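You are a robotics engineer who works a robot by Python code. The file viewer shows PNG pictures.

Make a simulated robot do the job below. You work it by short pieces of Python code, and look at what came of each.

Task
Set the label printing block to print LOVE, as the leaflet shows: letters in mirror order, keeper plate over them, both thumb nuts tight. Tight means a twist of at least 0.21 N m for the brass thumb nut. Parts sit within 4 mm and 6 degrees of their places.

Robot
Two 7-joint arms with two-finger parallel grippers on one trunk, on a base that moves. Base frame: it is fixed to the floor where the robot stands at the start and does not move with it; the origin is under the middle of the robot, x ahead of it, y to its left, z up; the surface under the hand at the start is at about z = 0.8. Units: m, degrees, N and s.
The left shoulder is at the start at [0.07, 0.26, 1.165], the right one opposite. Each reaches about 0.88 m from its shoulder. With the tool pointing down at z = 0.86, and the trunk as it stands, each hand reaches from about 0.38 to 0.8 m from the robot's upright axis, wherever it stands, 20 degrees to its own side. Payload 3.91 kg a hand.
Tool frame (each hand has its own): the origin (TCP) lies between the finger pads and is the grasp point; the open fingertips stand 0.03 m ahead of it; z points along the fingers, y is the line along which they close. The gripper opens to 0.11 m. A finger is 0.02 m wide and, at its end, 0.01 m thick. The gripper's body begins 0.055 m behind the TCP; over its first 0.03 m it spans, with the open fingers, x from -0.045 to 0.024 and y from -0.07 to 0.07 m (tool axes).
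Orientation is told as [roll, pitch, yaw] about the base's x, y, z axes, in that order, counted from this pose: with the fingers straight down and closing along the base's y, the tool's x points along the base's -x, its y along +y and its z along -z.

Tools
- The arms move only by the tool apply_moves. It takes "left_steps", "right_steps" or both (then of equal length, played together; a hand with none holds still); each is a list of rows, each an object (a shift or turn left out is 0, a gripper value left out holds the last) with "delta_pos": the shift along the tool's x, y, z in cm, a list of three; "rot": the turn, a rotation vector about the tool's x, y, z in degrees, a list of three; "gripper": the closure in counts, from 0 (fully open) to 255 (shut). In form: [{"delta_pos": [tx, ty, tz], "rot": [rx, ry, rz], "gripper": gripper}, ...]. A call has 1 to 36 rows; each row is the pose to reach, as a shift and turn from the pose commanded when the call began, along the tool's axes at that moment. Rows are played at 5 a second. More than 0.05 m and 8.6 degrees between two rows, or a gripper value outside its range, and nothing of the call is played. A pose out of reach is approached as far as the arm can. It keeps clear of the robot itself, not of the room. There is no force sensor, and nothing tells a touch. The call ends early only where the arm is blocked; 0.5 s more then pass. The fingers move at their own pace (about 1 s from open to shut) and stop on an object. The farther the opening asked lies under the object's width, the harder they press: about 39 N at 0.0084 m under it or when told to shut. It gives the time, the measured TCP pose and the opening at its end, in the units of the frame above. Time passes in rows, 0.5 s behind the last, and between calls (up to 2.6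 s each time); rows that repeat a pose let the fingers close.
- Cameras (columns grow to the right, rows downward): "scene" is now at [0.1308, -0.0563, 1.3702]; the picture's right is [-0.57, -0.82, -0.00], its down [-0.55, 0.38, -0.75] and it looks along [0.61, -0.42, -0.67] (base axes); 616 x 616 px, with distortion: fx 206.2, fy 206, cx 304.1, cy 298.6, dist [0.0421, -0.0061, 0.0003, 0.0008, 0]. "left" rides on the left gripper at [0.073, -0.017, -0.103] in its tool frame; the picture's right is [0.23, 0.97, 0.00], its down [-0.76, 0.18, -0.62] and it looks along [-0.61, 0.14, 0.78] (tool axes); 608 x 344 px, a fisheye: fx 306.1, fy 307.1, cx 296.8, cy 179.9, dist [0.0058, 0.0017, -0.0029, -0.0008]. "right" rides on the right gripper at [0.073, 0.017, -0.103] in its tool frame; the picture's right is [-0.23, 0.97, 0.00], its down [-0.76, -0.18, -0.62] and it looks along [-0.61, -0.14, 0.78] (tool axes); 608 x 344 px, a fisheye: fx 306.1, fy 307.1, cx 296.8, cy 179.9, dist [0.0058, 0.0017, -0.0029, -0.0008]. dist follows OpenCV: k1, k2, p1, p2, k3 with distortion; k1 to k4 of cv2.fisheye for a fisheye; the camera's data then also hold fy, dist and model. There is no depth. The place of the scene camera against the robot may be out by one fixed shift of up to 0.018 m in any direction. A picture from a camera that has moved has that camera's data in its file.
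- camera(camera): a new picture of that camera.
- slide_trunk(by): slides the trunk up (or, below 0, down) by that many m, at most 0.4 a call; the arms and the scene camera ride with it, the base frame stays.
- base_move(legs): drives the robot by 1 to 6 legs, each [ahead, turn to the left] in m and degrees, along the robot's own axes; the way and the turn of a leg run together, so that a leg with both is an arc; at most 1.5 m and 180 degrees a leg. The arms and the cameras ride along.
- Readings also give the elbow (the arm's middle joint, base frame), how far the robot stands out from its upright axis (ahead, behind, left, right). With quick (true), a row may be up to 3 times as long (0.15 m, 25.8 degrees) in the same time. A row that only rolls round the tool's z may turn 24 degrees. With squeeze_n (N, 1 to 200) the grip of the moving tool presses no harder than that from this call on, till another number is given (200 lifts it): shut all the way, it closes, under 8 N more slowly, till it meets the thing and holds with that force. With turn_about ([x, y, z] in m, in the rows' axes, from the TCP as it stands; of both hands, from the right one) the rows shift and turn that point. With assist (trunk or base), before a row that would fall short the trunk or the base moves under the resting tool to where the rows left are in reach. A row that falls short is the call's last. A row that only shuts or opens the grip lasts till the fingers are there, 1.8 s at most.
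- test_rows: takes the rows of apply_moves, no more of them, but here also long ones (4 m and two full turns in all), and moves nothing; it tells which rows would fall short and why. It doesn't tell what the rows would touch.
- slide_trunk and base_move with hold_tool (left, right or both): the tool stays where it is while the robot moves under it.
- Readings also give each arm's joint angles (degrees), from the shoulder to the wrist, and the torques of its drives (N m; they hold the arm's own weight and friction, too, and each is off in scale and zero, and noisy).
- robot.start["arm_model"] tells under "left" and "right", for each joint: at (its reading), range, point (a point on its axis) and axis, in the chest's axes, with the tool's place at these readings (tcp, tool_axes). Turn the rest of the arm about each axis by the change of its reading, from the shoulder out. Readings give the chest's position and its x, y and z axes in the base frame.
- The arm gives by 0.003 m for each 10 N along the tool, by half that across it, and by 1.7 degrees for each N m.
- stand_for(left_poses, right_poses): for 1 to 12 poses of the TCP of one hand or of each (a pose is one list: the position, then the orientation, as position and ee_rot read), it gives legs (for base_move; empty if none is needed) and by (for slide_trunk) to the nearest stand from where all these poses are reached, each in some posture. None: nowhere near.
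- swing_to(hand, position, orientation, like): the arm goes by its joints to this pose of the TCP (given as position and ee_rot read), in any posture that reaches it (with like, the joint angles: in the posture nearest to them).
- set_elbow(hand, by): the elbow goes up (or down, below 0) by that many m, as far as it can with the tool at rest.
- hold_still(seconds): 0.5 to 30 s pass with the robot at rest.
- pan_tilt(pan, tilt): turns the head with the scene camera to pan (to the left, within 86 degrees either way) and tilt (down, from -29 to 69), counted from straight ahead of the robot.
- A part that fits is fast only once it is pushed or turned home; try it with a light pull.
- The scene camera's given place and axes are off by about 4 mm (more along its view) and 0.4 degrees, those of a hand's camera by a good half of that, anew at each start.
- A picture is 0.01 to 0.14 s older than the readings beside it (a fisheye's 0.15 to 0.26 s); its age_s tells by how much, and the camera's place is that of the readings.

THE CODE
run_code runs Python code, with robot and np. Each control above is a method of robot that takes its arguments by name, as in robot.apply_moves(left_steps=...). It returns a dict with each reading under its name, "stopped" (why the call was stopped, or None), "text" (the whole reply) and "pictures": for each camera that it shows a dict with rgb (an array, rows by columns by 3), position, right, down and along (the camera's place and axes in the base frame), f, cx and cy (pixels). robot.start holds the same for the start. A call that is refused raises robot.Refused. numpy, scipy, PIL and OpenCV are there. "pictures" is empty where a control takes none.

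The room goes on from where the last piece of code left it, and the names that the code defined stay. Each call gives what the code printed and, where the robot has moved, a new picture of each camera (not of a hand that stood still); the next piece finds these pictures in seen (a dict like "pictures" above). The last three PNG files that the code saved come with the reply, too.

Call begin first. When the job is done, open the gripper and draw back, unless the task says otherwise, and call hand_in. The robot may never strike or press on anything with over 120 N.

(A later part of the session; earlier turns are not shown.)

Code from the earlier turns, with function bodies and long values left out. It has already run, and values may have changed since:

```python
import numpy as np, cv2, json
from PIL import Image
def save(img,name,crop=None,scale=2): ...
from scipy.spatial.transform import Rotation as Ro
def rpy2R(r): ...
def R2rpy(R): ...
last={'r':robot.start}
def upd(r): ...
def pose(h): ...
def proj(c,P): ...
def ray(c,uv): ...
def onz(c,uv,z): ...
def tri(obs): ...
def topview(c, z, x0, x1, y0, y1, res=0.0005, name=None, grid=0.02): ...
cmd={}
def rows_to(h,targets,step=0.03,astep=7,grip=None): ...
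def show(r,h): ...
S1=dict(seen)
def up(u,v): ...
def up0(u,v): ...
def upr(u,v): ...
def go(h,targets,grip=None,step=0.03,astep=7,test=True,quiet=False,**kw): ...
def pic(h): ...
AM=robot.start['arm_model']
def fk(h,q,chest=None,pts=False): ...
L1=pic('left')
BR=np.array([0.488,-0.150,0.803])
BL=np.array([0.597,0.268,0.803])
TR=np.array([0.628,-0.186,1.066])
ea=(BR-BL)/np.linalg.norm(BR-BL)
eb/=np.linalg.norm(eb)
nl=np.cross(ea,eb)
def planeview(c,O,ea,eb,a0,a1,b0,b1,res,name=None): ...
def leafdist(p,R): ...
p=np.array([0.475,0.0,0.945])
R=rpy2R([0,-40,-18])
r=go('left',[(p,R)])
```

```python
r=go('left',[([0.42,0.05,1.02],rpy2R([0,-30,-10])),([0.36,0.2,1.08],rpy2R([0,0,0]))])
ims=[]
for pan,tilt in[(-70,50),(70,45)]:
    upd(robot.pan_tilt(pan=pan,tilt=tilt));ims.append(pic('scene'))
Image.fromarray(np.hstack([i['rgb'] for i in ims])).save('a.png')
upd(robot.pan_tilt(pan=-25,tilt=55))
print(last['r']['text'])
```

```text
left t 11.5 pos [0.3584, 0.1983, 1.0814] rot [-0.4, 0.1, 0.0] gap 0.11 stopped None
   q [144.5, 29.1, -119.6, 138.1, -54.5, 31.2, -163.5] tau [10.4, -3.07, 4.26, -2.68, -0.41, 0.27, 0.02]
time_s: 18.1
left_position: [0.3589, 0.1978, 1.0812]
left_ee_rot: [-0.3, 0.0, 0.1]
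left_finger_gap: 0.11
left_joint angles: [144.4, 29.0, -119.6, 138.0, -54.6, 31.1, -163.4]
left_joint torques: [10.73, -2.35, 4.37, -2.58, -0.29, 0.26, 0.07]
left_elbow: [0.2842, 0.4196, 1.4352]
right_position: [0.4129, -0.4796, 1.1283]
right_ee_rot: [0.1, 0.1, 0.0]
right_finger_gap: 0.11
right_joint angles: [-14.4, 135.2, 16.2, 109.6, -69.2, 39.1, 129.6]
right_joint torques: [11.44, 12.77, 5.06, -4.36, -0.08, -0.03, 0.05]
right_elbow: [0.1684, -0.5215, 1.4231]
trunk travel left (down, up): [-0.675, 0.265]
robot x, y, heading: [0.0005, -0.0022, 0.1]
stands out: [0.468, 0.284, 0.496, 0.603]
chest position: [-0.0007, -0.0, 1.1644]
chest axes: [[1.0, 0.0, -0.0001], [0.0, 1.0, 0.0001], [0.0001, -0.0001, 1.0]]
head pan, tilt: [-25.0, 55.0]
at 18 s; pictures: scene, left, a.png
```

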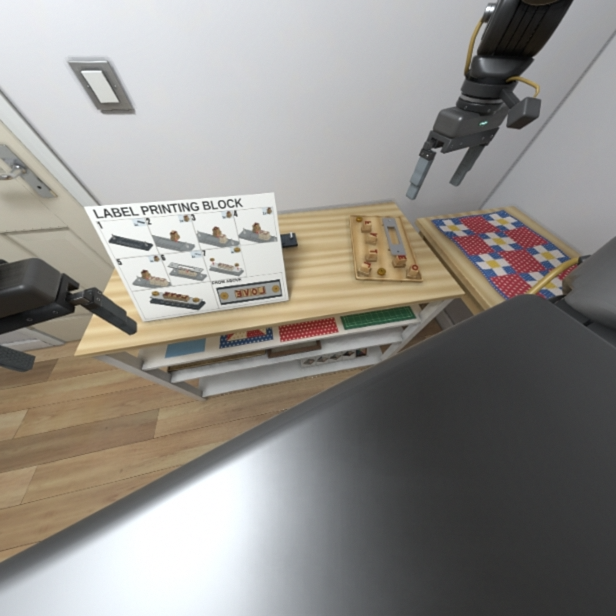

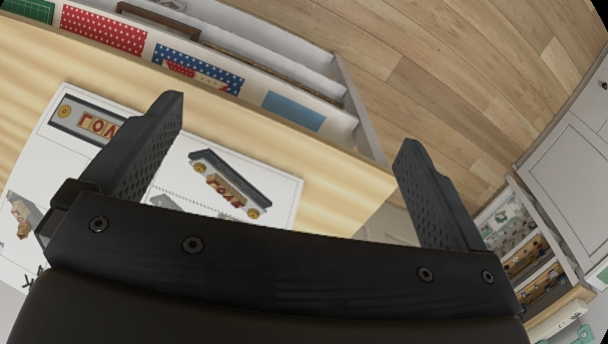

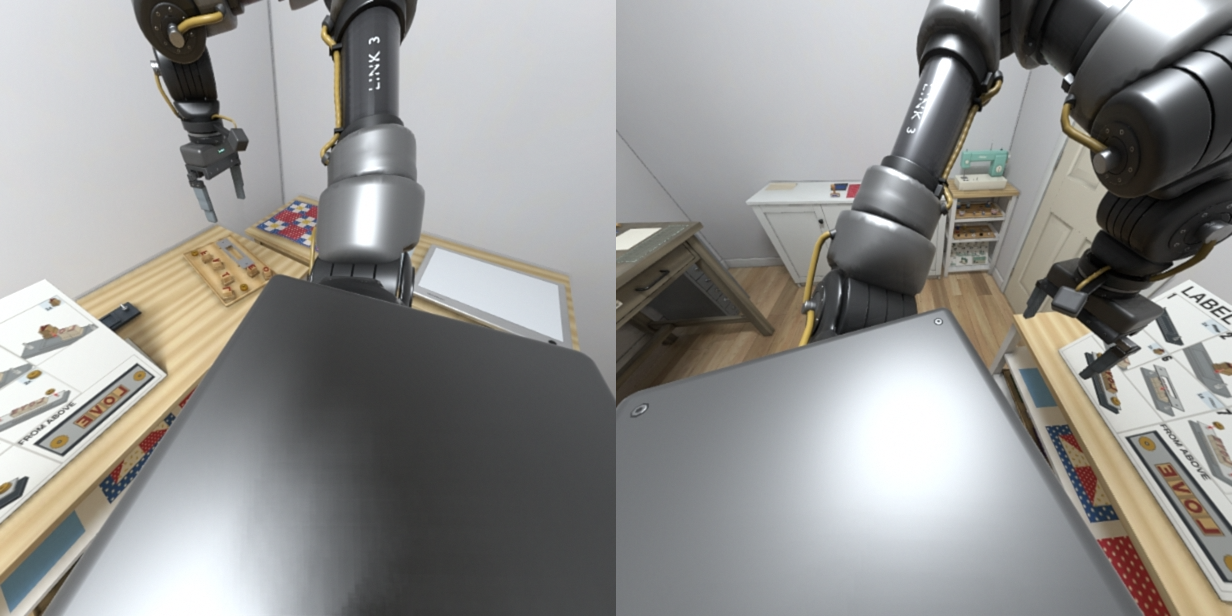

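```python
from scipy.optimize import least_squares
c=S1['scene']
print('base outline',onz(c,[(304,486),(260,505),(236,545),(372,545),(350,505)],0.3).round(3))
print('table edge',onz(c,[(174,343),(375,396),(600,450)],0.8).round(3))
print('legs',onz(c,[(236,424),(443,493)],0.0).round(3))
TH=np.radians(-14.6);U=np.array([np.cos(TH),np.sin(TH),0]);V=np.array([-np.sin(TH),np.cos(TH),0]);Z=np.array([0,0,1.])
def uvz(u,v,z): return u*U+v*V+z*Z
def touv(p): p=np.asarray(p);return np.stack([p@U,p@V,p@Z],-1)
print(touv(onz(c,[(174,343),(375,396),(600,450)],0.8)).round(3),touv(onz(c,[(236,424),(443,493)],0.0)).round(3))
print(touv(np.array([BR,BL,TR])).round(3))
def ik(h,p,R,q0,chest=None,w=0.002,qref=None):
    rg=np.array(AM[h]['range']);qref=np.array(q0 if qref is None else qref,float)
    def f(q):
        pp,RR=fk(h,q,chest)
        return np.r_[(pp-p)*10,Ro.from_matrix(R.T@RR).as_rotvec()*2,w*np.radians(q-qref)]
    s=least_squares(f,np.clip(q0,rg[:,0]+3.1,rg[:,1]-3.1),bounds=(rg[:,0]+3,rg[:,1]-3),x_scale=30)
    return s.x,np.linalg.norm(s.fun[:6])
TL=TR+(BL-BR)
LP=np.array([BR+(BL-BR)*a+(TR-BR)*b for a in np.linspace(0,1,44) for b in np.linspace(0.3,1,15)])
def segd(a,b,P):
    t=np.clip((P-a)@(b-a)/((b-a)@(b-a)),0,1);return np.linalg.norm(P-a-t[:,None]*(b-a),axis=1).min()
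def armclear(h,q,chest=None):
    p,R,P=fk(h,q,chest,True)
    return min(segd(P[1],P[3],LP),segd(P[3],P[4],LP),segd(P[4],P[5],LP),segd(P[5],p,LP))
q0=np.array(last['r']['right_joint angles'])
for u0,v0,th,dz in[(0.09,-0.05,50,0),(0.09,-0.05,50,0.08),(0.09,-0.10,55,0.05),(0.09,0.0,40,0.05),(0.09,-0.12,70,0.05)]:
    ch=(uvz(u0,v0,1.165+dz),Ro.from_euler('z',th-14.6,degrees=True).as_matrix())
    print(u0,v0,th,dz)
    for n,(u,v,yaw) in dict(far=(0.768,0.12,75),mid=(0.768,0.03,75),near=(0.768,-0.06,75),tray=(0.70,-0.40,60),trayn=(0.55,-0.46,60),trayL=(0.55,-0.3,60),trayf=(0.85,-0.37,60)).items():
        q,e=ik('right',uvz(u,v,0.85),rpy2R([0,0,yaw]),q0,ch)
        print('  ',n,q.round(0),round(e,3),'clear',round(armclear('right',q,ch),3),'elbow',touv(fk('right',q,ch,True)[2][3]).round(2))
```

```text
base outline [[ 0.272  0.001  0.3  ]
 [ 0.223  0.16   0.3  ]
 [ 0.134  0.223  0.3  ]
 [ 0.135 -0.221  0.3  ]
 [ 0.223 -0.165  0.3  ]]
table edge [[ 0.563  0.429  0.8  ]
 [ 0.391 -0.19   0.8  ]
 [ 0.285 -0.649  0.8  ]]
legs [[ 0.571  0.4    0.   ]
 [ 0.291 -0.658  0.   ]]
[[ 0.437  0.557  0.8  ]
 [ 0.426 -0.085  0.8  ]
 [ 0.44  -0.556  0.8  ]] [[ 0.452  0.531  0.   ]
 [ 0.448 -0.564  0.   ]]
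[[ 0.51  -0.022  0.803]
 [ 0.51   0.41   0.803]
 [ 0.655 -0.022  1.066]]
0.09 -0.05 50 0
   far [-63. 144.  23.  93. -36.  18. 104.] 0.201 clear 0.097 elbow [ 0.68 -0.08  1.28]
   mid [-60. 137.  18.  99. -38.  15.  99.] 0.0 clear 0.103 elbow [ 0.69 -0.13  1.28]
   near [-51. 125.  11. 105. -41.  10.  90.] 0.0 clear 0.114 elbow [ 0.69 -0.21  1.28]
   tray [  0. 121. -78. 109. -11.  12.  69.] 0.0 clear 0.351 elbow [ 0.6  -0.38  1.33]
   trayn [  38.  131. -114.  123.  -18.    0.   49.] 0.0 clear 0.358 elbow [ 0.47 -0.47  1.34]
   trayL [-12. 123. -76. 141.  -0. -17.  73.] 0.083 clear 0.281 elbow [ 0.62 -0.34  1.34]
   trayf [-19. 111. -43.  78. -30.  30.  66.] 0.0 clear 0.323 elbow [ 0.65 -0.35  1.27]
0.09 -0.05 50 0.08
   far [-63. 144.  12.  99. -19.   9. 107.] 0.716 clear 0.096 elbow [ 0.69 -0.08  1.36]
   mid [-63. 144.   2. 101. -14.   9. 105.] 0.355 clear 0.101 elbow [ 0.69 -0.09  1.36]
   near [-63. 134.  -1. 102. -18.   7.  95.] 0.082 clear 0.116 elbow [ 0.7  -0.15  1.34]
   tray [-21. 111. -69. 103.   1.   7.  73.] 0.0 clear 0.367 elbow [ 0.64 -0.36  1.34]
   trayn [-39. 107. -87. 115.  37.  -8.  61.] 0.0 clear 0.358 elbow [ 0.65 -0.36  1.3 ]
   trayL [-24. 109. -65. 135.   0. -27.  73.] 0.0 clear 0.278 elbow [ 0.65 -0.36  1.33]
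   trayf [-40. 102. -23.  70. -29.  26.  64.] 0.0 clear 0.345 elbow [ 0.66 -0.35  1.28]
0.09 -0.1 55 0.05
   far [-63. 144.  13.  95. -23.  14. 110.] 0.485 clear 0.099 elbow [ 0.69 -0.08  1.33]
   mid [-63. 144.   3.  97. -18.  14. 109.] 0.095 clear 0.103 elbow [ 0.69 -0.08  1.33]
   near [-60. 125.  12. 102. -36.   7.  94.] 0.0 clear 0.116 elbow [ 0.71 -0.2   1.3 ]
   tray [-12. 115. -78. 110.   1.   5.  76.] 0.0 clear 0.365 elbow [ 0.65 -0.37  1.35]
   trayn [-31. 109. -99. 124.  40. -10.  58.] 0.0 clear 0.352 elbow [ 0.67 -0.37  1.3 ]
   trayL [-18. 112. -70. 141.  -0. -29.  78.] 0.027 clear 0.279 elbow [ 0.67 -0.36  1.32]
   trayf [-22. 107. -47.  80. -21.  25.  73.] 0.0 clear 0.347 elbow [ 0.67 -0.36  1.29]
0.09 0.0 40 0.05
   far [-63. 144.  23. 100. -26.   9. 100.] 0.809 clear 0.09 elbow [ 0.67 -0.13  1.33]
   mid [-63. 144.  14.  99. -24.  11.  97.] 0.368 clear 0.097 elbow [ 0.67 -0.13  1.33]
   near [-63. 144.   2.  99. -17.  13.  94.] 0.036 clear 0.112 elbow [ 0.67 -0.14  1.33]
   tray [-18. 113. -52. 100. -17.  12.  66.] 0.0 clear 0.373 elbow [ 0.58 -0.39  1.33]
   trayn [-14. 115. -88. 115.  11.   0.  56.] 0.0 clear 0.387 elbow [ 0.56 -0.41  1.34]
   trayL [-13. 113. -57. 134. -18. -20.  75.] 0.0 clear 0.278 elbow [ 0.58 -0.4   1.33]
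   trayf [-60. 113.  -6.  66. -26.  34.  65.] 0.0 clear 0.329 elbow [ 0.64 -0.33  1.26]
0.09 -0.12 70 0.05
   far [-63. 129.  10.  92. -32.  15. 108.] 0.0 clear 0.104 elbow [ 0.71 -0.03  1.3 ]
   mid [-51. 114.   6. 102. -40.   6.  98.] 0.0 clear 0.11 elbow [ 0.73 -0.13  1.29]
   near [-23. 107. -24. 108. -40.   2.  89.] 0.0 clear 0.119 elbow [ 0.72 -0.21  1.29]
   tray [ -33.  106. -101.  105.   43.    3.   84.] 0.0 clear 0.272 elbow [ 0.72 -0.24  1.28]
   trayn [-63.  89. -95. 116.  70. -10.  60.] 0.0 clear 0.275 elbow [ 0.7 -0.3  1.2]
   trayL [-41. 104. -91. 140.  48. -26.  60.] 0.0 clear 0.261 elbow [ 0.72 -0.23  1.26]
   trayf [-10. 106. -97.  79.  18.  27.  92.] 0.0 clear 0.287 elbow [ 0.71 -0.26  1.29]
at 18 s; pictures: none, as the robot has not moved
```

```python
import time
t0=time.time()
rg=np.array(AM['right']['range'])
def margin(q): return min((q[:6]-rg[:6,0]).min(),(rg[:6,1]-q[:6]).min())
qref=np.array([10,110,-10,100,-40,20,90.])
for u0,v0,th,dz in[(0.10,-0.05,50,-0.05),(0.10,-0.03,60,0),(0.10,-0.05,70,0),(0.10,-0.05,70,-0.05),(0.10,0.0,75,0),(0.10,-0.05,85,0),(0.10,0.05,60,-0.03)]:
    ch=(uvz(u0,v0,1.165+dz),Ro.from_euler('z',th-14.6,degrees=True).as_matrix())
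    print(u0,v0,th,dz)
    for n,(u,v,yaw) in dict(far=(0.768,0.12,75),mid=(0.768,0.03,75),near=(0.768,-0.06,75),tray=(0.70,-0.40,60),trayn=(0.55,-0.46,60),trayL=(0.55,-0.3,60),trayf=(0.85,-0.37,60)).items():
        q,e=ik('right',uvz(u,v,0.85),rpy2R([0,0,yaw]),qref,ch,w=0.01)
        print('  ',n,q.round(0),round(e,3),'m',round(margin(q)),'clear',round(armclear('right',q,ch),3),'elbow',touv(fk('right',q,ch,True)[2][3]).round(2))
print(time.time()-t0)
```

```text
0.1 -0.05 50 -0.05
   far [-62. 144.  32.  91. -49.  22. 102.] 0.0 m 3 clear 0.096 elbow [ 0.69 -0.07  1.24]
   mid [-50. 141.  10. 104. -35.  19. 103.] 0.0 m 6 clear 0.099 elbow [ 0.68 -0.12  1.28]
   near [-40. 130.   2. 110. -39.  14.  93.] 0.0 m 17 clear 0.111 elbow [ 0.68 -0.21  1.28]
   tray [ 17. 127. -80. 113. -26.  15.  65.] 0.0 m 20 clear 0.328 elbow [ 0.56 -0.41  1.31]
   trayn [  40.  140. -107.  127.  -28.    5.   48.] 0.0 m 7 clear 0.328 elbow [ 0.43 -0.47  1.32]
   trayL [ -7. 132. -80. 141.  -0.  -4.  72.] 0.273 m 3 clear 0.29 elbow [ 0.6  -0.33  1.34]
   trayf [ -3. 114. -48.  82. -40.  30.  61.] 0.0 m 33 clear 0.313 elbow [ 0.63 -0.37  1.24]
0.1 -0.03 60 0
   far [ 88.  66. -97.  96. -81.  -2.  90.] 0.0 m 3 clear 0.114 elbow [ 0.74 -0.11  1.15]
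   mid [-43. 122.  -0. 110. -39.   8.  97.] 0.0 m 23 clear 0.109 elbow [ 0.72 -0.12  1.29]
   near [-13. 107. -20. 113. -53.   3.  83.] 0.0 m 31 clear 0.118 elbow [ 0.7  -0.24  1.26]
   tray [  28.  124. -112.  105.  -10.   15.   60.] 0.0 m 23 clear 0.308 elbow [ 0.59 -0.35  1.33]
   trayn [  52.  144. -131.  115.  -21.    7.   38.] 0.0 m 3 clear 0.316 elbow [ 0.45 -0.43  1.33]
   trayL [  42.  133. -118.  140.  -21.  -16.   62.] 0.0 m 4 clear 0.278 elbow [ 0.53 -0.39  1.33]
   trayf [ 11. 112. -89.  78. -14.  33.  68.] 0.0 m 35 clear 0.274 elbow [ 0.66 -0.3   1.28]
0.1 -0.05 70 0
   far [-42. 120.  -0. 106. -40.  10. 103.] 0.0 m 24 clear 0.107 elbow [ 0.73 -0.04  1.29]
   mid [-10. 107. -23. 112. -53.   3.  92.] 0.0 m 31 clear 0.112 elbow [ 0.73 -0.16  1.25]
   near [  3. 116. -55. 116. -34.   5.  85.] 0.0 m 28 clear 0.117 elbow [ 0.7  -0.18  1.31]
   tray [  54.  137. -124.  102.  -28.   15.   50.] 0.0 m 10 clear 0.301 elbow [ 0.55 -0.38  1.3 ]
   trayn [  50.  144. -144.  111.  -13.   11.   42.] 0.192 m 3 clear 0.303 elbow [ 0.51 -0.38  1.34]
   trayL [  51.  144. -131.  137.  -20.  -13.   56.] 0.0 m 3 clear 0.278 elbow [ 0.51 -0.38  1.33]
   trayf [  38.  117. -118.   76.  -16.   34.   64.] 0.0 m 29 clear 0.259 elbow [ 0.66 -0.29  1.27]
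0.1 -0.05 70 -0.05
   far [-32. 121.  -3. 108. -46.  14. 103.] 0.0 m 26 clear 0.104 elbow [ 0.72 -0.06  1.26]
   mid [ -4. 113. -26. 115. -53.   9.  93.] 0.0 m 29 clear 0.108 elbow [ 0.71 -0.16  1.25]
   near [  9. 121. -55. 118. -39.  10.  85.] 0.0 m 26 clear 0.114 elbow [ 0.68 -0.2   1.29]
   tray [  50.  143. -116.  104.  -33.   19.   49.] 0.0 m 4 clear 0.28 elbow [ 0.53 -0.37  1.29]
   trayn [  39.  144. -144.  113.   -4.   16.   43.] 0.174 m 3 clear 0.28 elbow [ 0.52 -0.35  1.33]
   trayL [  33.  144. -130.  140.   -6.   -7.   55.] 0.0 m 3 clear 0.278 elbow [ 0.54 -0.32  1.35]
   trayf [  36.  122. -109.   78.  -24.   37.   60.] 0.0 m 25 clear 0.248 elbow [ 0.64 -0.29  1.25]
0.1 0.0 75 0
   far [ -5. 108. -31. 111. -50.   5.  94.] 0.0 m 33 clear 0.111 elbow [ 0.73 -0.06  1.26]
   mid [  5. 117. -60. 116. -31.   5.  88.] 0.0 m 28 clear 0.111 elbow [ 0.71 -0.09  1.31]
   near [ 11. 121. -82. 116. -18.   6.  78.] 0.0 m 26 clear 0.116 elbow [ 0.69 -0.11  1.33]
   tray [  63.  144. -131.   88.  -32.   23.   38.] 0.0 m 3 clear 0.282 elbow [ 0.53 -0.32  1.28]
   trayn [  58.  144. -144.   93.  -31.   22.   36.] 0.643 m 3 clear 0.285 elbow [ 0.53 -0.32  1.3 ]
   trayL [  47.  144. -144.  126.   -9.   -2.   50.] 0.131 m 3 clear 0.272 elbow [ 0.54 -0.28  1.35]
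   trayf [  62.  122. -134.   61.  -28.   41.   47.] 0.0 m 13 clear 0.223 elbow [ 0.65 -0.25  1.23]
0.1 -0.05 85 0
   far [  3. 114. -54. 111. -36.   7.  97.] 0.0 m 33 clear 0.109 elbow [ 0.72 -0.02  1.3 ]
   mid [ 10. 120. -77. 115. -22.   6.  90.] 0.0 m 27 clear 0.11 elbow [ 0.7  -0.05  1.33]
   near [ 18. 124. -98. 115. -12.   7.  79.] 0.0 m 23 clear 0.115 elbow [ 0.69 -0.09  1.34]
   tray [  59.  144. -144.   88.  -22.   27.   48.] 0.177 m 3 clear 0.271 elbow [ 0.58 -0.29  1.29]
   trayn [  58.  144. -144.   96.  -41.   19.   44.] 1.148 m 3 clear 0.272 elbow [ 0.58 -0.29  1.3 ]
   trayL [  47.  144. -144.  128.  -16.   -4.   60.] 0.466 m 3 clear 0.237 elbow [ 0.58 -0.25  1.35]
   trayf [  70.  132. -137.   58.  -36.   40.   42.] 0.0 m 10 clear 0.226 elbow [ 0.64 -0.26  1.22]
0.1 0.05 60 -0.03
   far [-38. 124.  -0. 110. -41.  11.  98.] 0.0 m 23 clear 0.106 elbow [ 0.71 -0.04  1.28]
   mid [-12. 111. -19. 114. -53.   7.  86.] 0.0 m 30 clear 0.11 elbow [ 0.7  -0.15  1.25]
   near [  4. 117. -50. 115. -39.   9.  76.] 0.0 m 29 clear 0.115 elbow [ 0.66 -0.19  1.29]
   tray [  43.  130. -118.   93.  -22.   26.   47.] 0.0 m 17 clear 0.279 elbow [ 0.54 -0.31  1.29]
   trayn [  50.  144. -136.  101.  -16.   22.   32.] 0.0 m 3 clear 0.292 elbow [ 0.45 -0.35  1.31]
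   trayL [  44.  144. -122.  130.  -22.   -1.   49.] 0.0 m 3 clear 0.278 elbow [ 0.46 -0.33  1.33]
   trayf [  24.  112. -104.   66.  -16.   43.   59.] 0.0 m 35 clear 0.223 elbow [ 0.65 -0.25  1.24]
7.9438536167144775
at 18 s; pictures: none, as the robot has not moved
```

```python
r=upd(robot.slide_trunk(by=0.12));print(r['right_position'],r['left_position'])
r=upd(robot.base_move(legs=[[0,-30.5],[0.103,0],[0,76]]));print(r['text'])
cmd.clear()
upd(robot.pan_tilt(pan=-55,tilt=45));
```

```text
[0.4147, -0.4784, 1.2478] [0.3593, 0.1972, 1.2006]
time_s: 26.2
left_position: [0.1818, 0.3485, 1.2017]
left_ee_rot: [-0.2, 0.3, 48.0]
left_finger_gap: 0.11
left_joint angles: [144.7, 28.7, -119.9, 137.8, -54.4, 31.4, -163.5]
left_joint torques: [10.97, -2.62, 4.3, -2.6, -0.34, 0.25, 0.08]
left_elbow: [-0.0317, 0.4361, 1.5558]
right_position: [0.7217, -0.0647, 1.2485]
right_ee_rot: [0.0, 0.0, 48.0]
right_finger_gap: 0.11
right_joint angles: [-14.4, 135.2, 16.2, 109.7, -69.1, 39.1, 129.7]
right_joint torques: [11.72, 12.31, 5.08, -4.43, -0.03, -0.03, 0.07]
right_elbow: [0.5888, -0.276, 1.5429]
trunk travel left (down, up): [-0.795, 0.145]
robot x, y, heading: [0.0926, -0.0519, 47.8]
stands out: [0.467, 0.284, 0.493, 0.604]
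chest position: [0.0897, -0.0511, 1.2852]
chest axes: [[0.669, 0.7432, 0.0001], [-0.7432, 0.669, 0.0006], [0.0004, -0.0004, 1.0]]
head pan, tilt: [-25.0, 55.0]
at 28 s; pictures: scene, right, left
```

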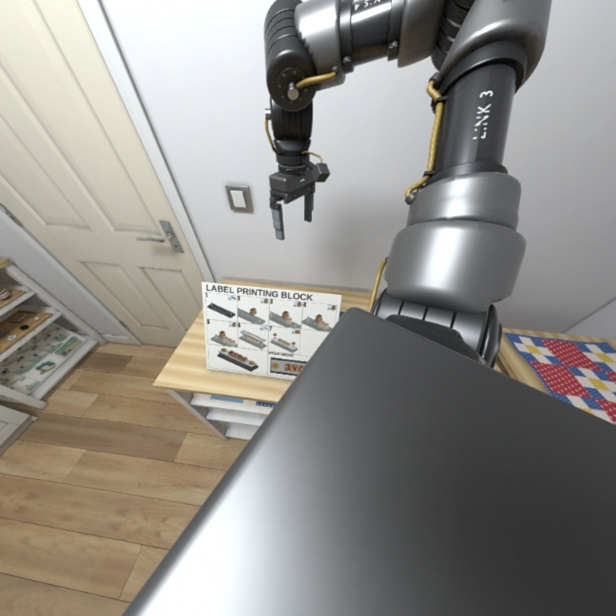

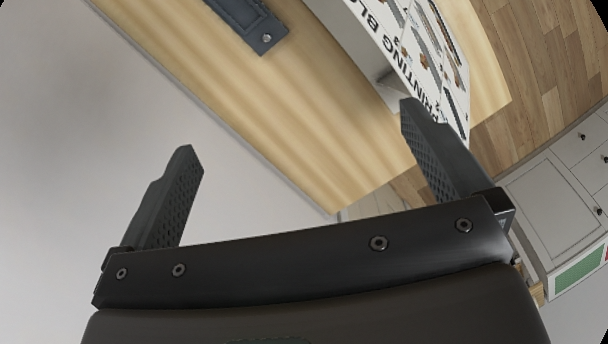

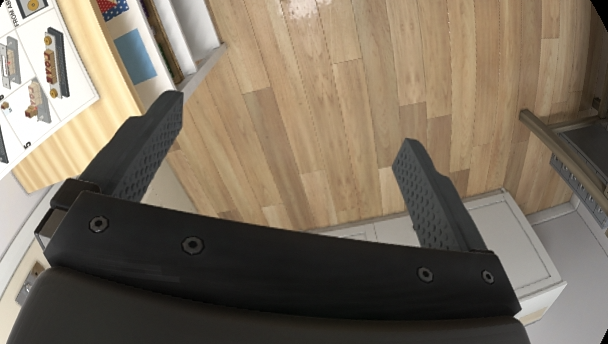

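```python
def Ryaw(y,pitch=0,roll=0): return rpy2R([roll,pitch,y])
r=go('right',[(uvz(0.77,-0.17,1.17),Ryaw(75.4))])
print(r['right_elbow'])
r=upd(robot.slide_trunk(by=-0.12));cmd.clear();show(r,'right');print(touv(r['right_elbow']),r['chest position'])
robot.hold_still(seconds=0.5)
B1=pic('right')
def topuv(c,z,u0,u1,v0,v1,res=0.0005,name=None,grid=0.02,marks=None):
    us=np.arange(u1,u0,-res);vs=np.arange(v1,v0,-res)
    A,B=np.meshgrid(us,vs,indexing='ij')
    P=A.reshape(-1,1)*U+B.reshape(-1,1)*V+z*Z
    uv=proj(c,P).astype(np.float32)
    im=np.ascontiguousarray(cv2.remap(c['rgb'],uv[:,0].reshape(A.shape),uv[:,1].reshape(A.shape),cv2.INTER_CUBIC))
    if grid:
        for x in np.arange(np.ceil(u0/grid)*grid,u1,grid):
            r=int(round((u1-x)/res));cv2.line(im,(0,r),(8,r),(0,0,255),1);cv2.putText(im,'%.3f'%x,(10,r+4),0,0.4,(0,0,255),1)
        for y in np.arange(np.ceil(v0/grid)*grid,v1,grid):
            q=int(round((v1-y)/res));cv2.line(im,(q,0),(q,8),(0,0,255),1);cv2.putText(im,'%.2f'%y,(q-18,20),0,0.4,(0,0,255),1)
    if marks is not None:
        for m in marks: cv2.drawMarker(im,(int(round((v1-m[1])/res)),int(round((u1-m[0])/res))),(0,255,0),cv2.MARKER_CROSS,12,1)
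    if name: Image.fromarray(im).save(name)
    return im
topuv(B1,0.81,0.6,0.95,-0.2,0.3,0.0004,'a.png');
```

```text
right t 30.4 pos [0.7014, -0.3557, 1.169] rot [-0.3, 0.3, 75.3] gap 0.11 stopped None
   q [31.8, 131.0, -48.3, 113.2, -67.6, 27.3, 64.0] tau [-0.84, 16.13, 5.71, -3.1, -0.15, -0.1, 0.08]
[0.4831, -0.4506, 1.4936]
right t 32.4 pos [0.7025, -0.3574, 1.0496] rot [-0.3, 0.3, 75.3] gap 0.11 stopped None
   q [31.9, 130.9, -48.3, 113.1, -67.7, 27.2, 64.0] tau [0.21, 15.67, 5.45, -3.18, -0.01, -0.13, 0.08]
[ 0.58356461 -0.31507529  1.3732    ] [0.0893, -0.051, 1.1654]
at 33 s; pictures: scene, right, left, a.png
```

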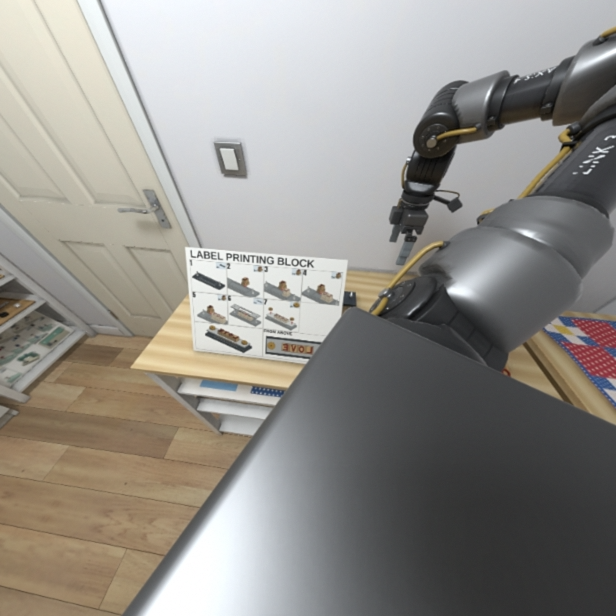

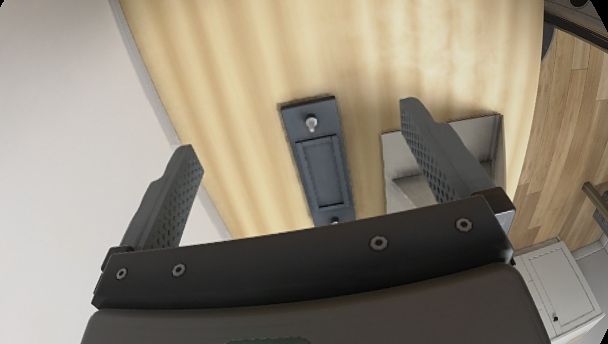

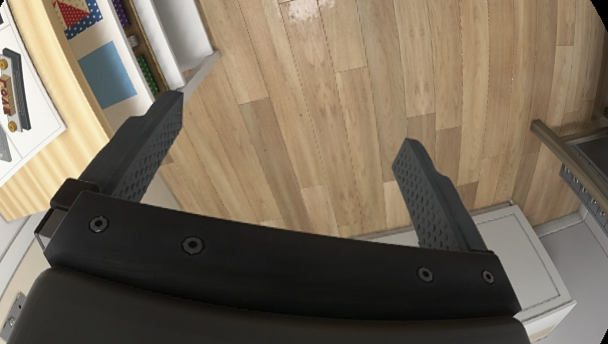

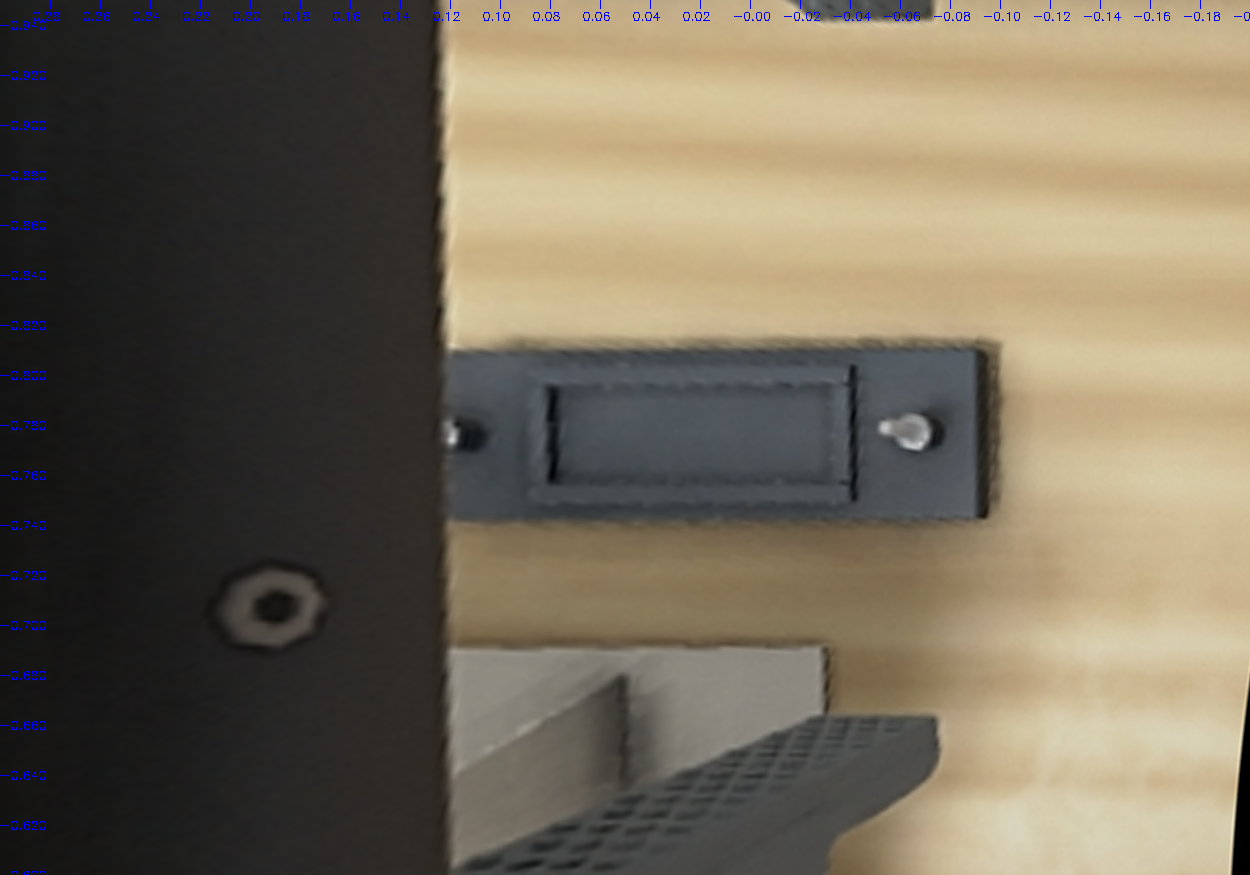

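```python
views=[]
def snap(tag=None):
    r=upd(robot.hold_still(seconds=0.5))
    rr=robot.camera(camera='right');c=dict(rr['pictures']['right'])
    c['tcp']=np.array(r['right_position']);c['R']=rpy2R(r['right_ee_rot']);c['q']=np.array(r['right_joint angles']);c['tag']=tag
    c['cmd']=cmd.get('right')
    views.append(c);return c
r=go('right',[(uvz(0.72,-0.46,1.0),Ryaw(63))])
c=snap('tray')
print(robot.camera(camera='right').keys())
print(c['R'].T@(c['position']-c['tcp']),c['R'].T@c['right'],c['R'].T@c['down'],c['R'].T@c['along'])
topuv(c,0.835,0.48,0.92,-0.58,-0.22,0.0004,'a.png');
```

```text
right t 35.4 pos [0.5826, -0.6274, 0.9976] rot [0.4, -0.5, 63.2] gap 0.11 stopped None
   q [50.3, 141.2, -94.5, 87.5, -59.5, 31.8, 28.5] tau [-11.11, 13.64, 5.23, -3.88, -0.04, 0.01, 0.03]
dict_keys(['stopped', 'text', 'taken', 'pictures'])
[ 0.07245892  0.01746247 -0.10271834] [-2.26321153e-01  9.74087728e-01 -1.19833860e-04] [-0.7633103  -0.17741821 -0.62112372] [-0.60516659 -0.14038126  0.78361965]
at 36 s; pictures: scene, right, a.png
```

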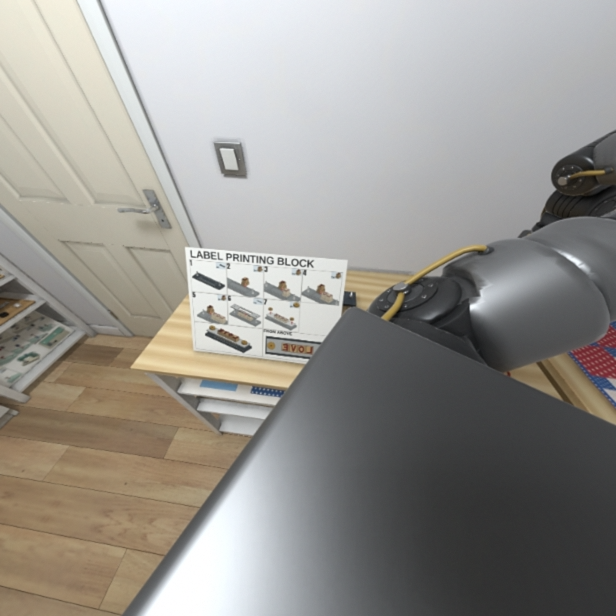

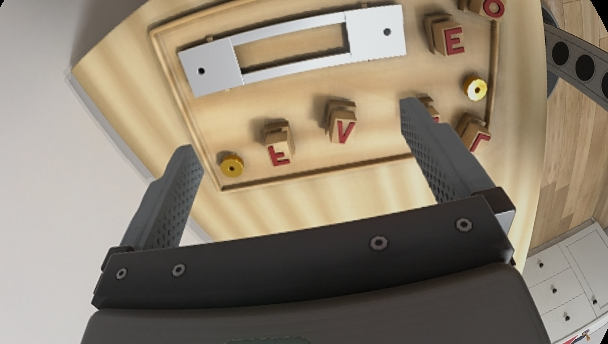

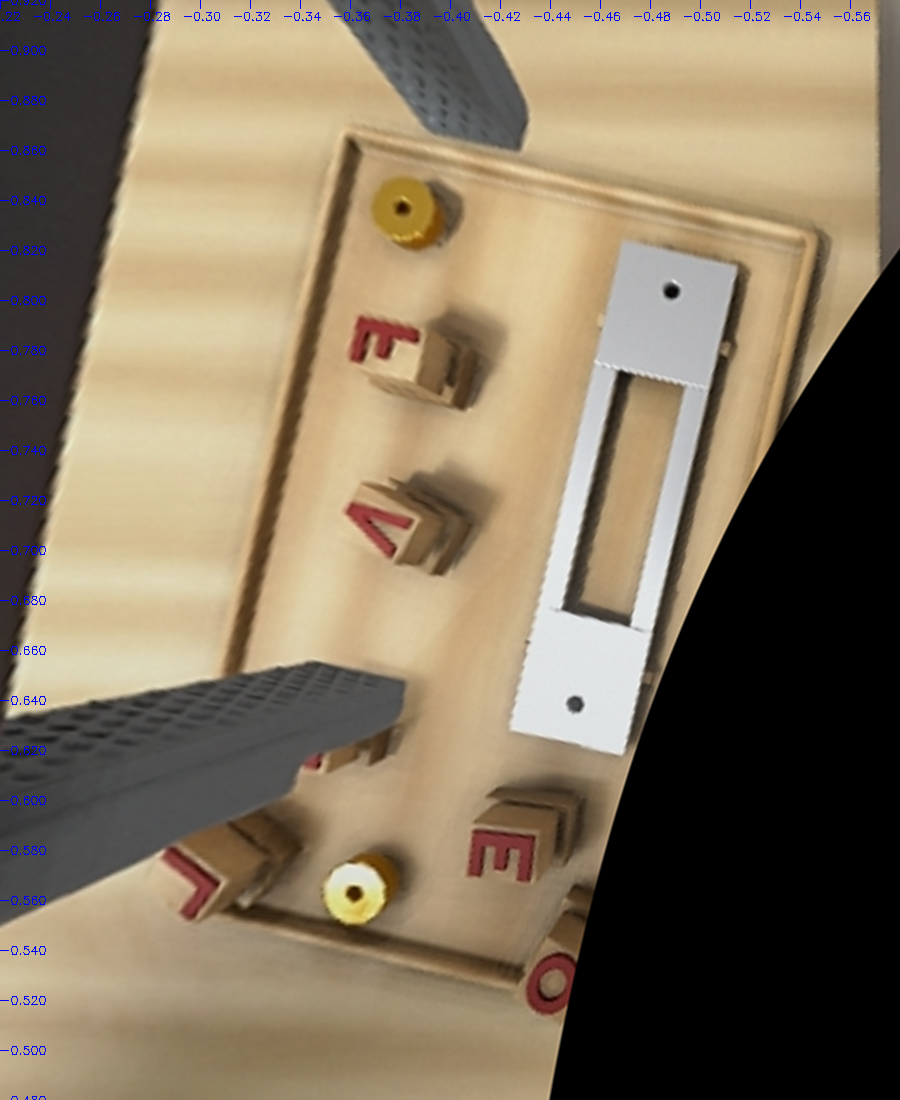

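```python
def mv(targets,**kw):
    # steps are reckoned from the measured pose
    cmd.pop('right',None)
    r=go('right',targets,**kw)
    return r
def look_pose(P,yaw,z,ahead=0.03,pitch=0,roll=0):
    R=Ro.from_euler('z',yaw,degrees=True).as_matrix()@rpy2R([roll,pitch,0])
    d=R@np.array([-0.36,-0.08,0.93]);d/=np.linalg.norm(d)
    camz=z+0.103
    cam=np.array(P)-d*((P[2]-camz)/d[2])
    return cam-R@np.array([0.073,0.017,-0.103]),R
ims=[]
for P,yaw,z in[((0.62,-0.40,0.83),30,1.0),((0.68,-0.42,0.83),-20,1.03),((0.72,-0.42,0.83),-70,1.0)]:
    p,R=look_pose(uvz(*P),yaw,z)
    r=mv([(p,R)])
    if r is None: continue
    ims.append(snap('tray')['rgb'])
Image.fromarray(np.vstack(ims)).save('a.png')
```

```text
right t 39.1 pos [0.4659, -0.5542, 1.0024] rot [-0.3, 0.2, 30.0] gap 0.11 stopped None
   q [-0.7, 136.9, -136.1, 119.1, 33.2, 24.1, 85.6] tau [-5.97, 16.93, -4.06, -4.01, -0.15, 0.06, 0.09]
right t 41.7 pos [0.5138, -0.553, 1.0281] rot [0.1, 0.2, -20.1] gap 0.11 stopped None
   q [-1.9, 141.4, -126.6, 114.4, 27.6, 31.1, 142.6] tau [-4.21, 17.46, -3.74, -4.39, 0.01, -0.09, 0.0]
right t 44.5 pos [0.5855, -0.5557, 1.0016] rot [-0.1, 0.3, -70.2] gap 0.11 stopped None
   q [57.2, 143.8, -83.2, 102.7, -70.6, 22.4, 172.3] tau [-10.17, 10.04, 5.84, -2.72, -0.02, -0.1, 0.1]
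at 45 s; pictures: scene, right, a.png
```

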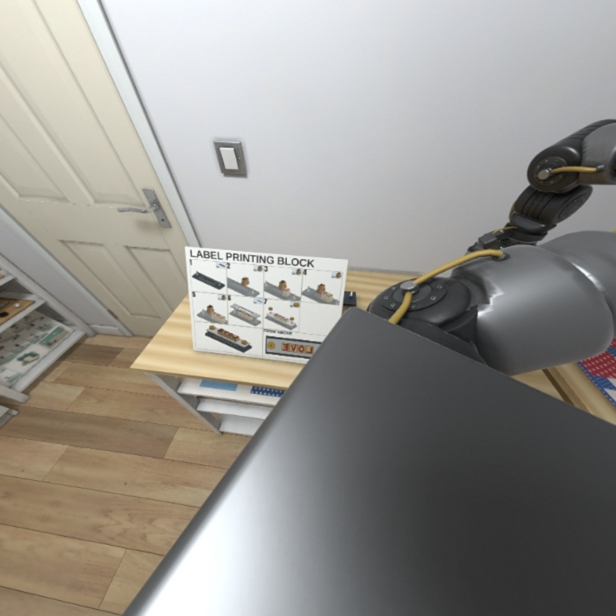

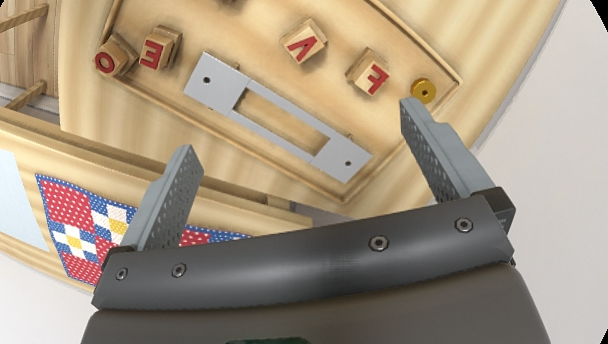

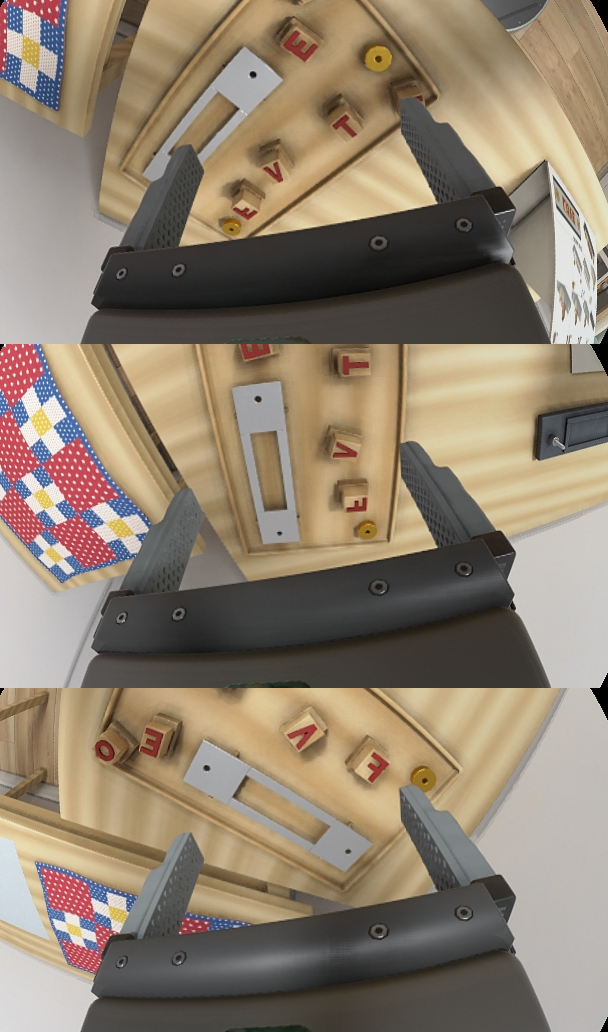

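```python
ims=[]
for P,yaw,z,pi,ro in[((0.60,-0.40,0.83),10,0.96,0,0),((0.62,-0.40,0.83),90,0.97,12,0),((0.66,-0.42,0.83),150,1.0,0,0),((0.60,-0.40,0.83),190,0.96,0,0),((0.75,-0.42,0.83),235,0.97,0,0)]:
    p,R=look_pose(uvz(*P),yaw,z,pitch=pi,roll=ro)
    r=mv([(p,R)])
    if r is None: continue
    ims.append(snap('tray')['rgb'])
Image.fromarray(np.vstack(ims)).save('a.png')
```

```text
TEST: right hand would fall short: row 4, 5, 6, 7, 8, 9, 10, 11, 12 (row 4: joint 2, 5 at its end (1 is at the shoulder); short by 0.007 m and 3.0 degrees; another posture of the arm reaches the last pose; with assist the robot looks for a place from which the rows are in reach)
right t 49.9 pos [0.4969, -0.5317, 0.9552] rot [-0.4, 12.2, 90.1] gap 0.11 stopped None
   q [26.9, 146.9, -109.6, 128.5, -20.9, 0.6, 27.1] tau [-8.02, 14.78, 1.28, -2.21, -0.36, -0.32, 0.07]
right t 52.6 pos [0.5596, -0.5952, 0.9989] rot [0.2, -0.4, 150.3] gap 0.11 stopped None
   q [13.8, 139.5, -117.0, 102.3, 5.0, 35.7, -29.7] tau [-6.38, 18.81, -0.74, -4.98, -0.09, -0.02, 0.08]
right t 54.7 pos [0.4971, -0.539, 0.963] rot [0.0, 0.0, -170.0] gap 0.11 stopped None
   q [10.0, 139.2, -123.8, 119.8, 13.2, 19.5, -73.2] tau [-5.8, 17.77, -2.18, -3.64, -0.03, 0.02, 0.09]
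right t 57.1 pos [0.6336, -0.5801, 0.9667] rot [-0.3, 0.4, -124.7] gap 0.11 stopped None
   q [2.2, 130.1, -110.9, 95.6, 17.1, 34.9, -101.0] tau [-2.78, 22.24, -2.62, -4.72, 0.01, -0.1, 0.09]
at 58 s; pictures: scene, right, a.png
```

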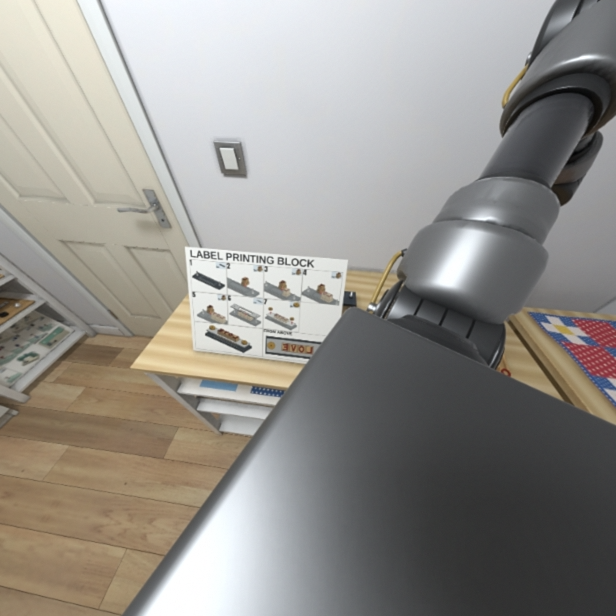

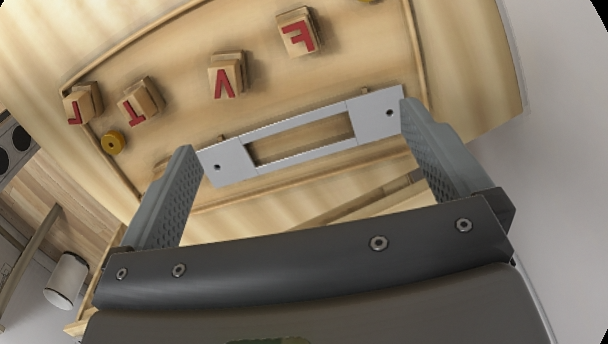

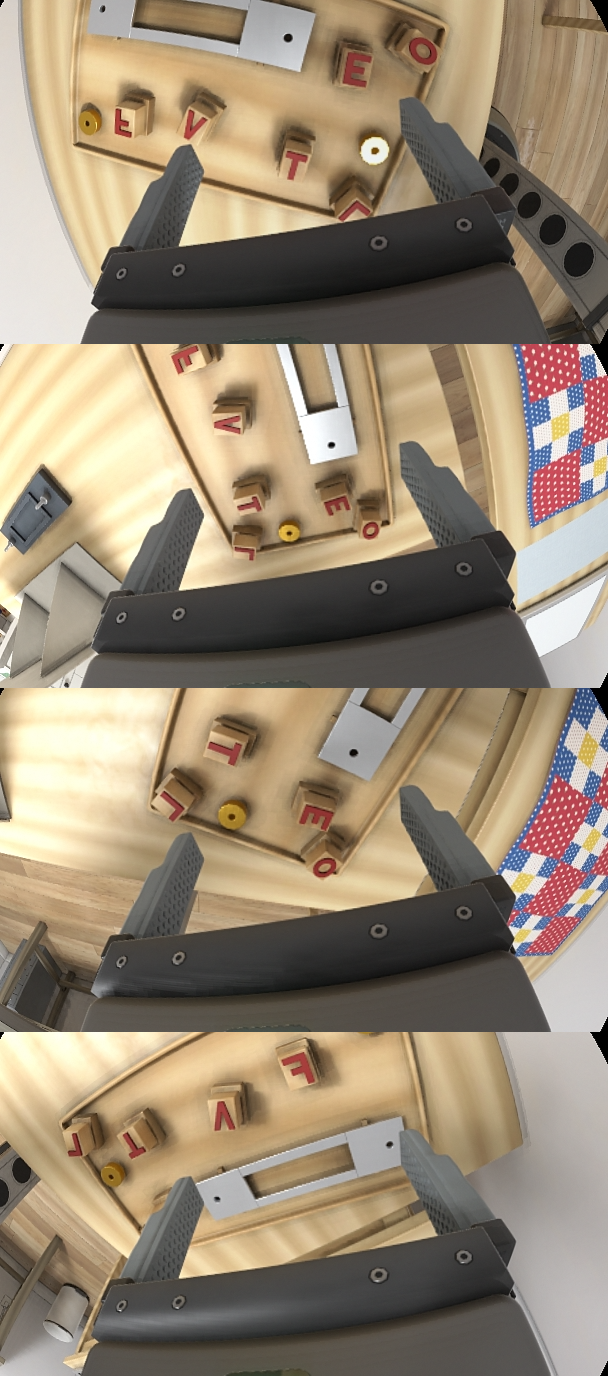

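```python
print(len(views))
init={'hA':[(0,(387,32)),(1,(252,74)),(3,(206,80)),(6,(353,64))],
'hB':[(0,(202,71)),(2,(280,189)),(3,(348,163)),(7,(389,112))],
'n1':[(0,(477,90)),(1,(378,58)),(4,(375,151)),(6,(231,129))],
'n2':[(0,(232,168)),(2,(367,186)),(3,(424,91))],
'L':[(5,(244,210)),(6,(170,122)),(7,(75,117))],
'T':[(1,(344,127)),(4,(295,165)),(6,(225,65))],
'V':[(0,(345,131)),(3,(301,47)),(7,(224,85))],
'F':[(0,(278,156)),(3,(376,78)),(7,(300,36))],
'E':[(0,(454,41)),(3,(153,54)),(4,(356,70)),(6,(316,128))],
'O':[(3,(105,62)),(4,(424,51)),(6,(324,180))]}
FP={}
for k,o in init.items():
    P,e=tri([(views[i],uv) for i,uv in o]);FP[k]=P;print(k,touv(P).round(4),np.abs(e).max())
def patch(c,P,half,res):
    n=int(round(half/res));a=np.arange(-n,n+1)*res
    A,B=np.meshgrid(-a,-a,indexing='ij')
    Q=P+A.reshape(-1,1)*U+B.reshape(-1,1)*V
    uv=proj(c,Q).astype(np.float32)
    return cv2.remap(c['rgb'],uv[:,0].reshape(A.shape),uv[:,1].reshape(A.shape),cv2.INTER_CUBIC),Q.reshape(A.shape+(3,))
def sheet(cams,pts,half=0.018,res=0.00025,name='a.png'):
    rows=[]
    for c in cams:
        row=[]
        for k,P in pts.items():
            im=np.ascontiguousarray(patch(c,P,half,res)[0]);n=im.shape[0]//2
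            cv2.drawMarker(im,(n,n),(0,255,0),cv2.MARKER_CROSS,10,1);im[0]=0;im[:,0]=0;row.append(im)
        rows.append(np.hstack(row))
    Image.fromarray(np.vstack(rows)).save(name)
sheet(views,FP)
```

```text
8
hA [ 0.6312 -0.4441  0.82  ] 4.6
hB [ 0.8062 -0.4858  0.8208] 2.2
n1 [ 0.5518 -0.3506  0.8218] 4.4
n2 [ 0.8416 -0.3737  0.8187] 2.3
L [ 0.5698 -0.3048  0.855 ] 5.0
T [ 0.6194 -0.3467  0.855 ] 3.6
V [ 0.7061 -0.3777  0.8469] 2.1
F [ 0.7771 -0.3787  0.8464] 2.3
E [ 0.5788 -0.422   0.8457] 4.1
O [ 0.5316 -0.4396  0.854 ] 2.0
at 58 s; pictures: a.png
```

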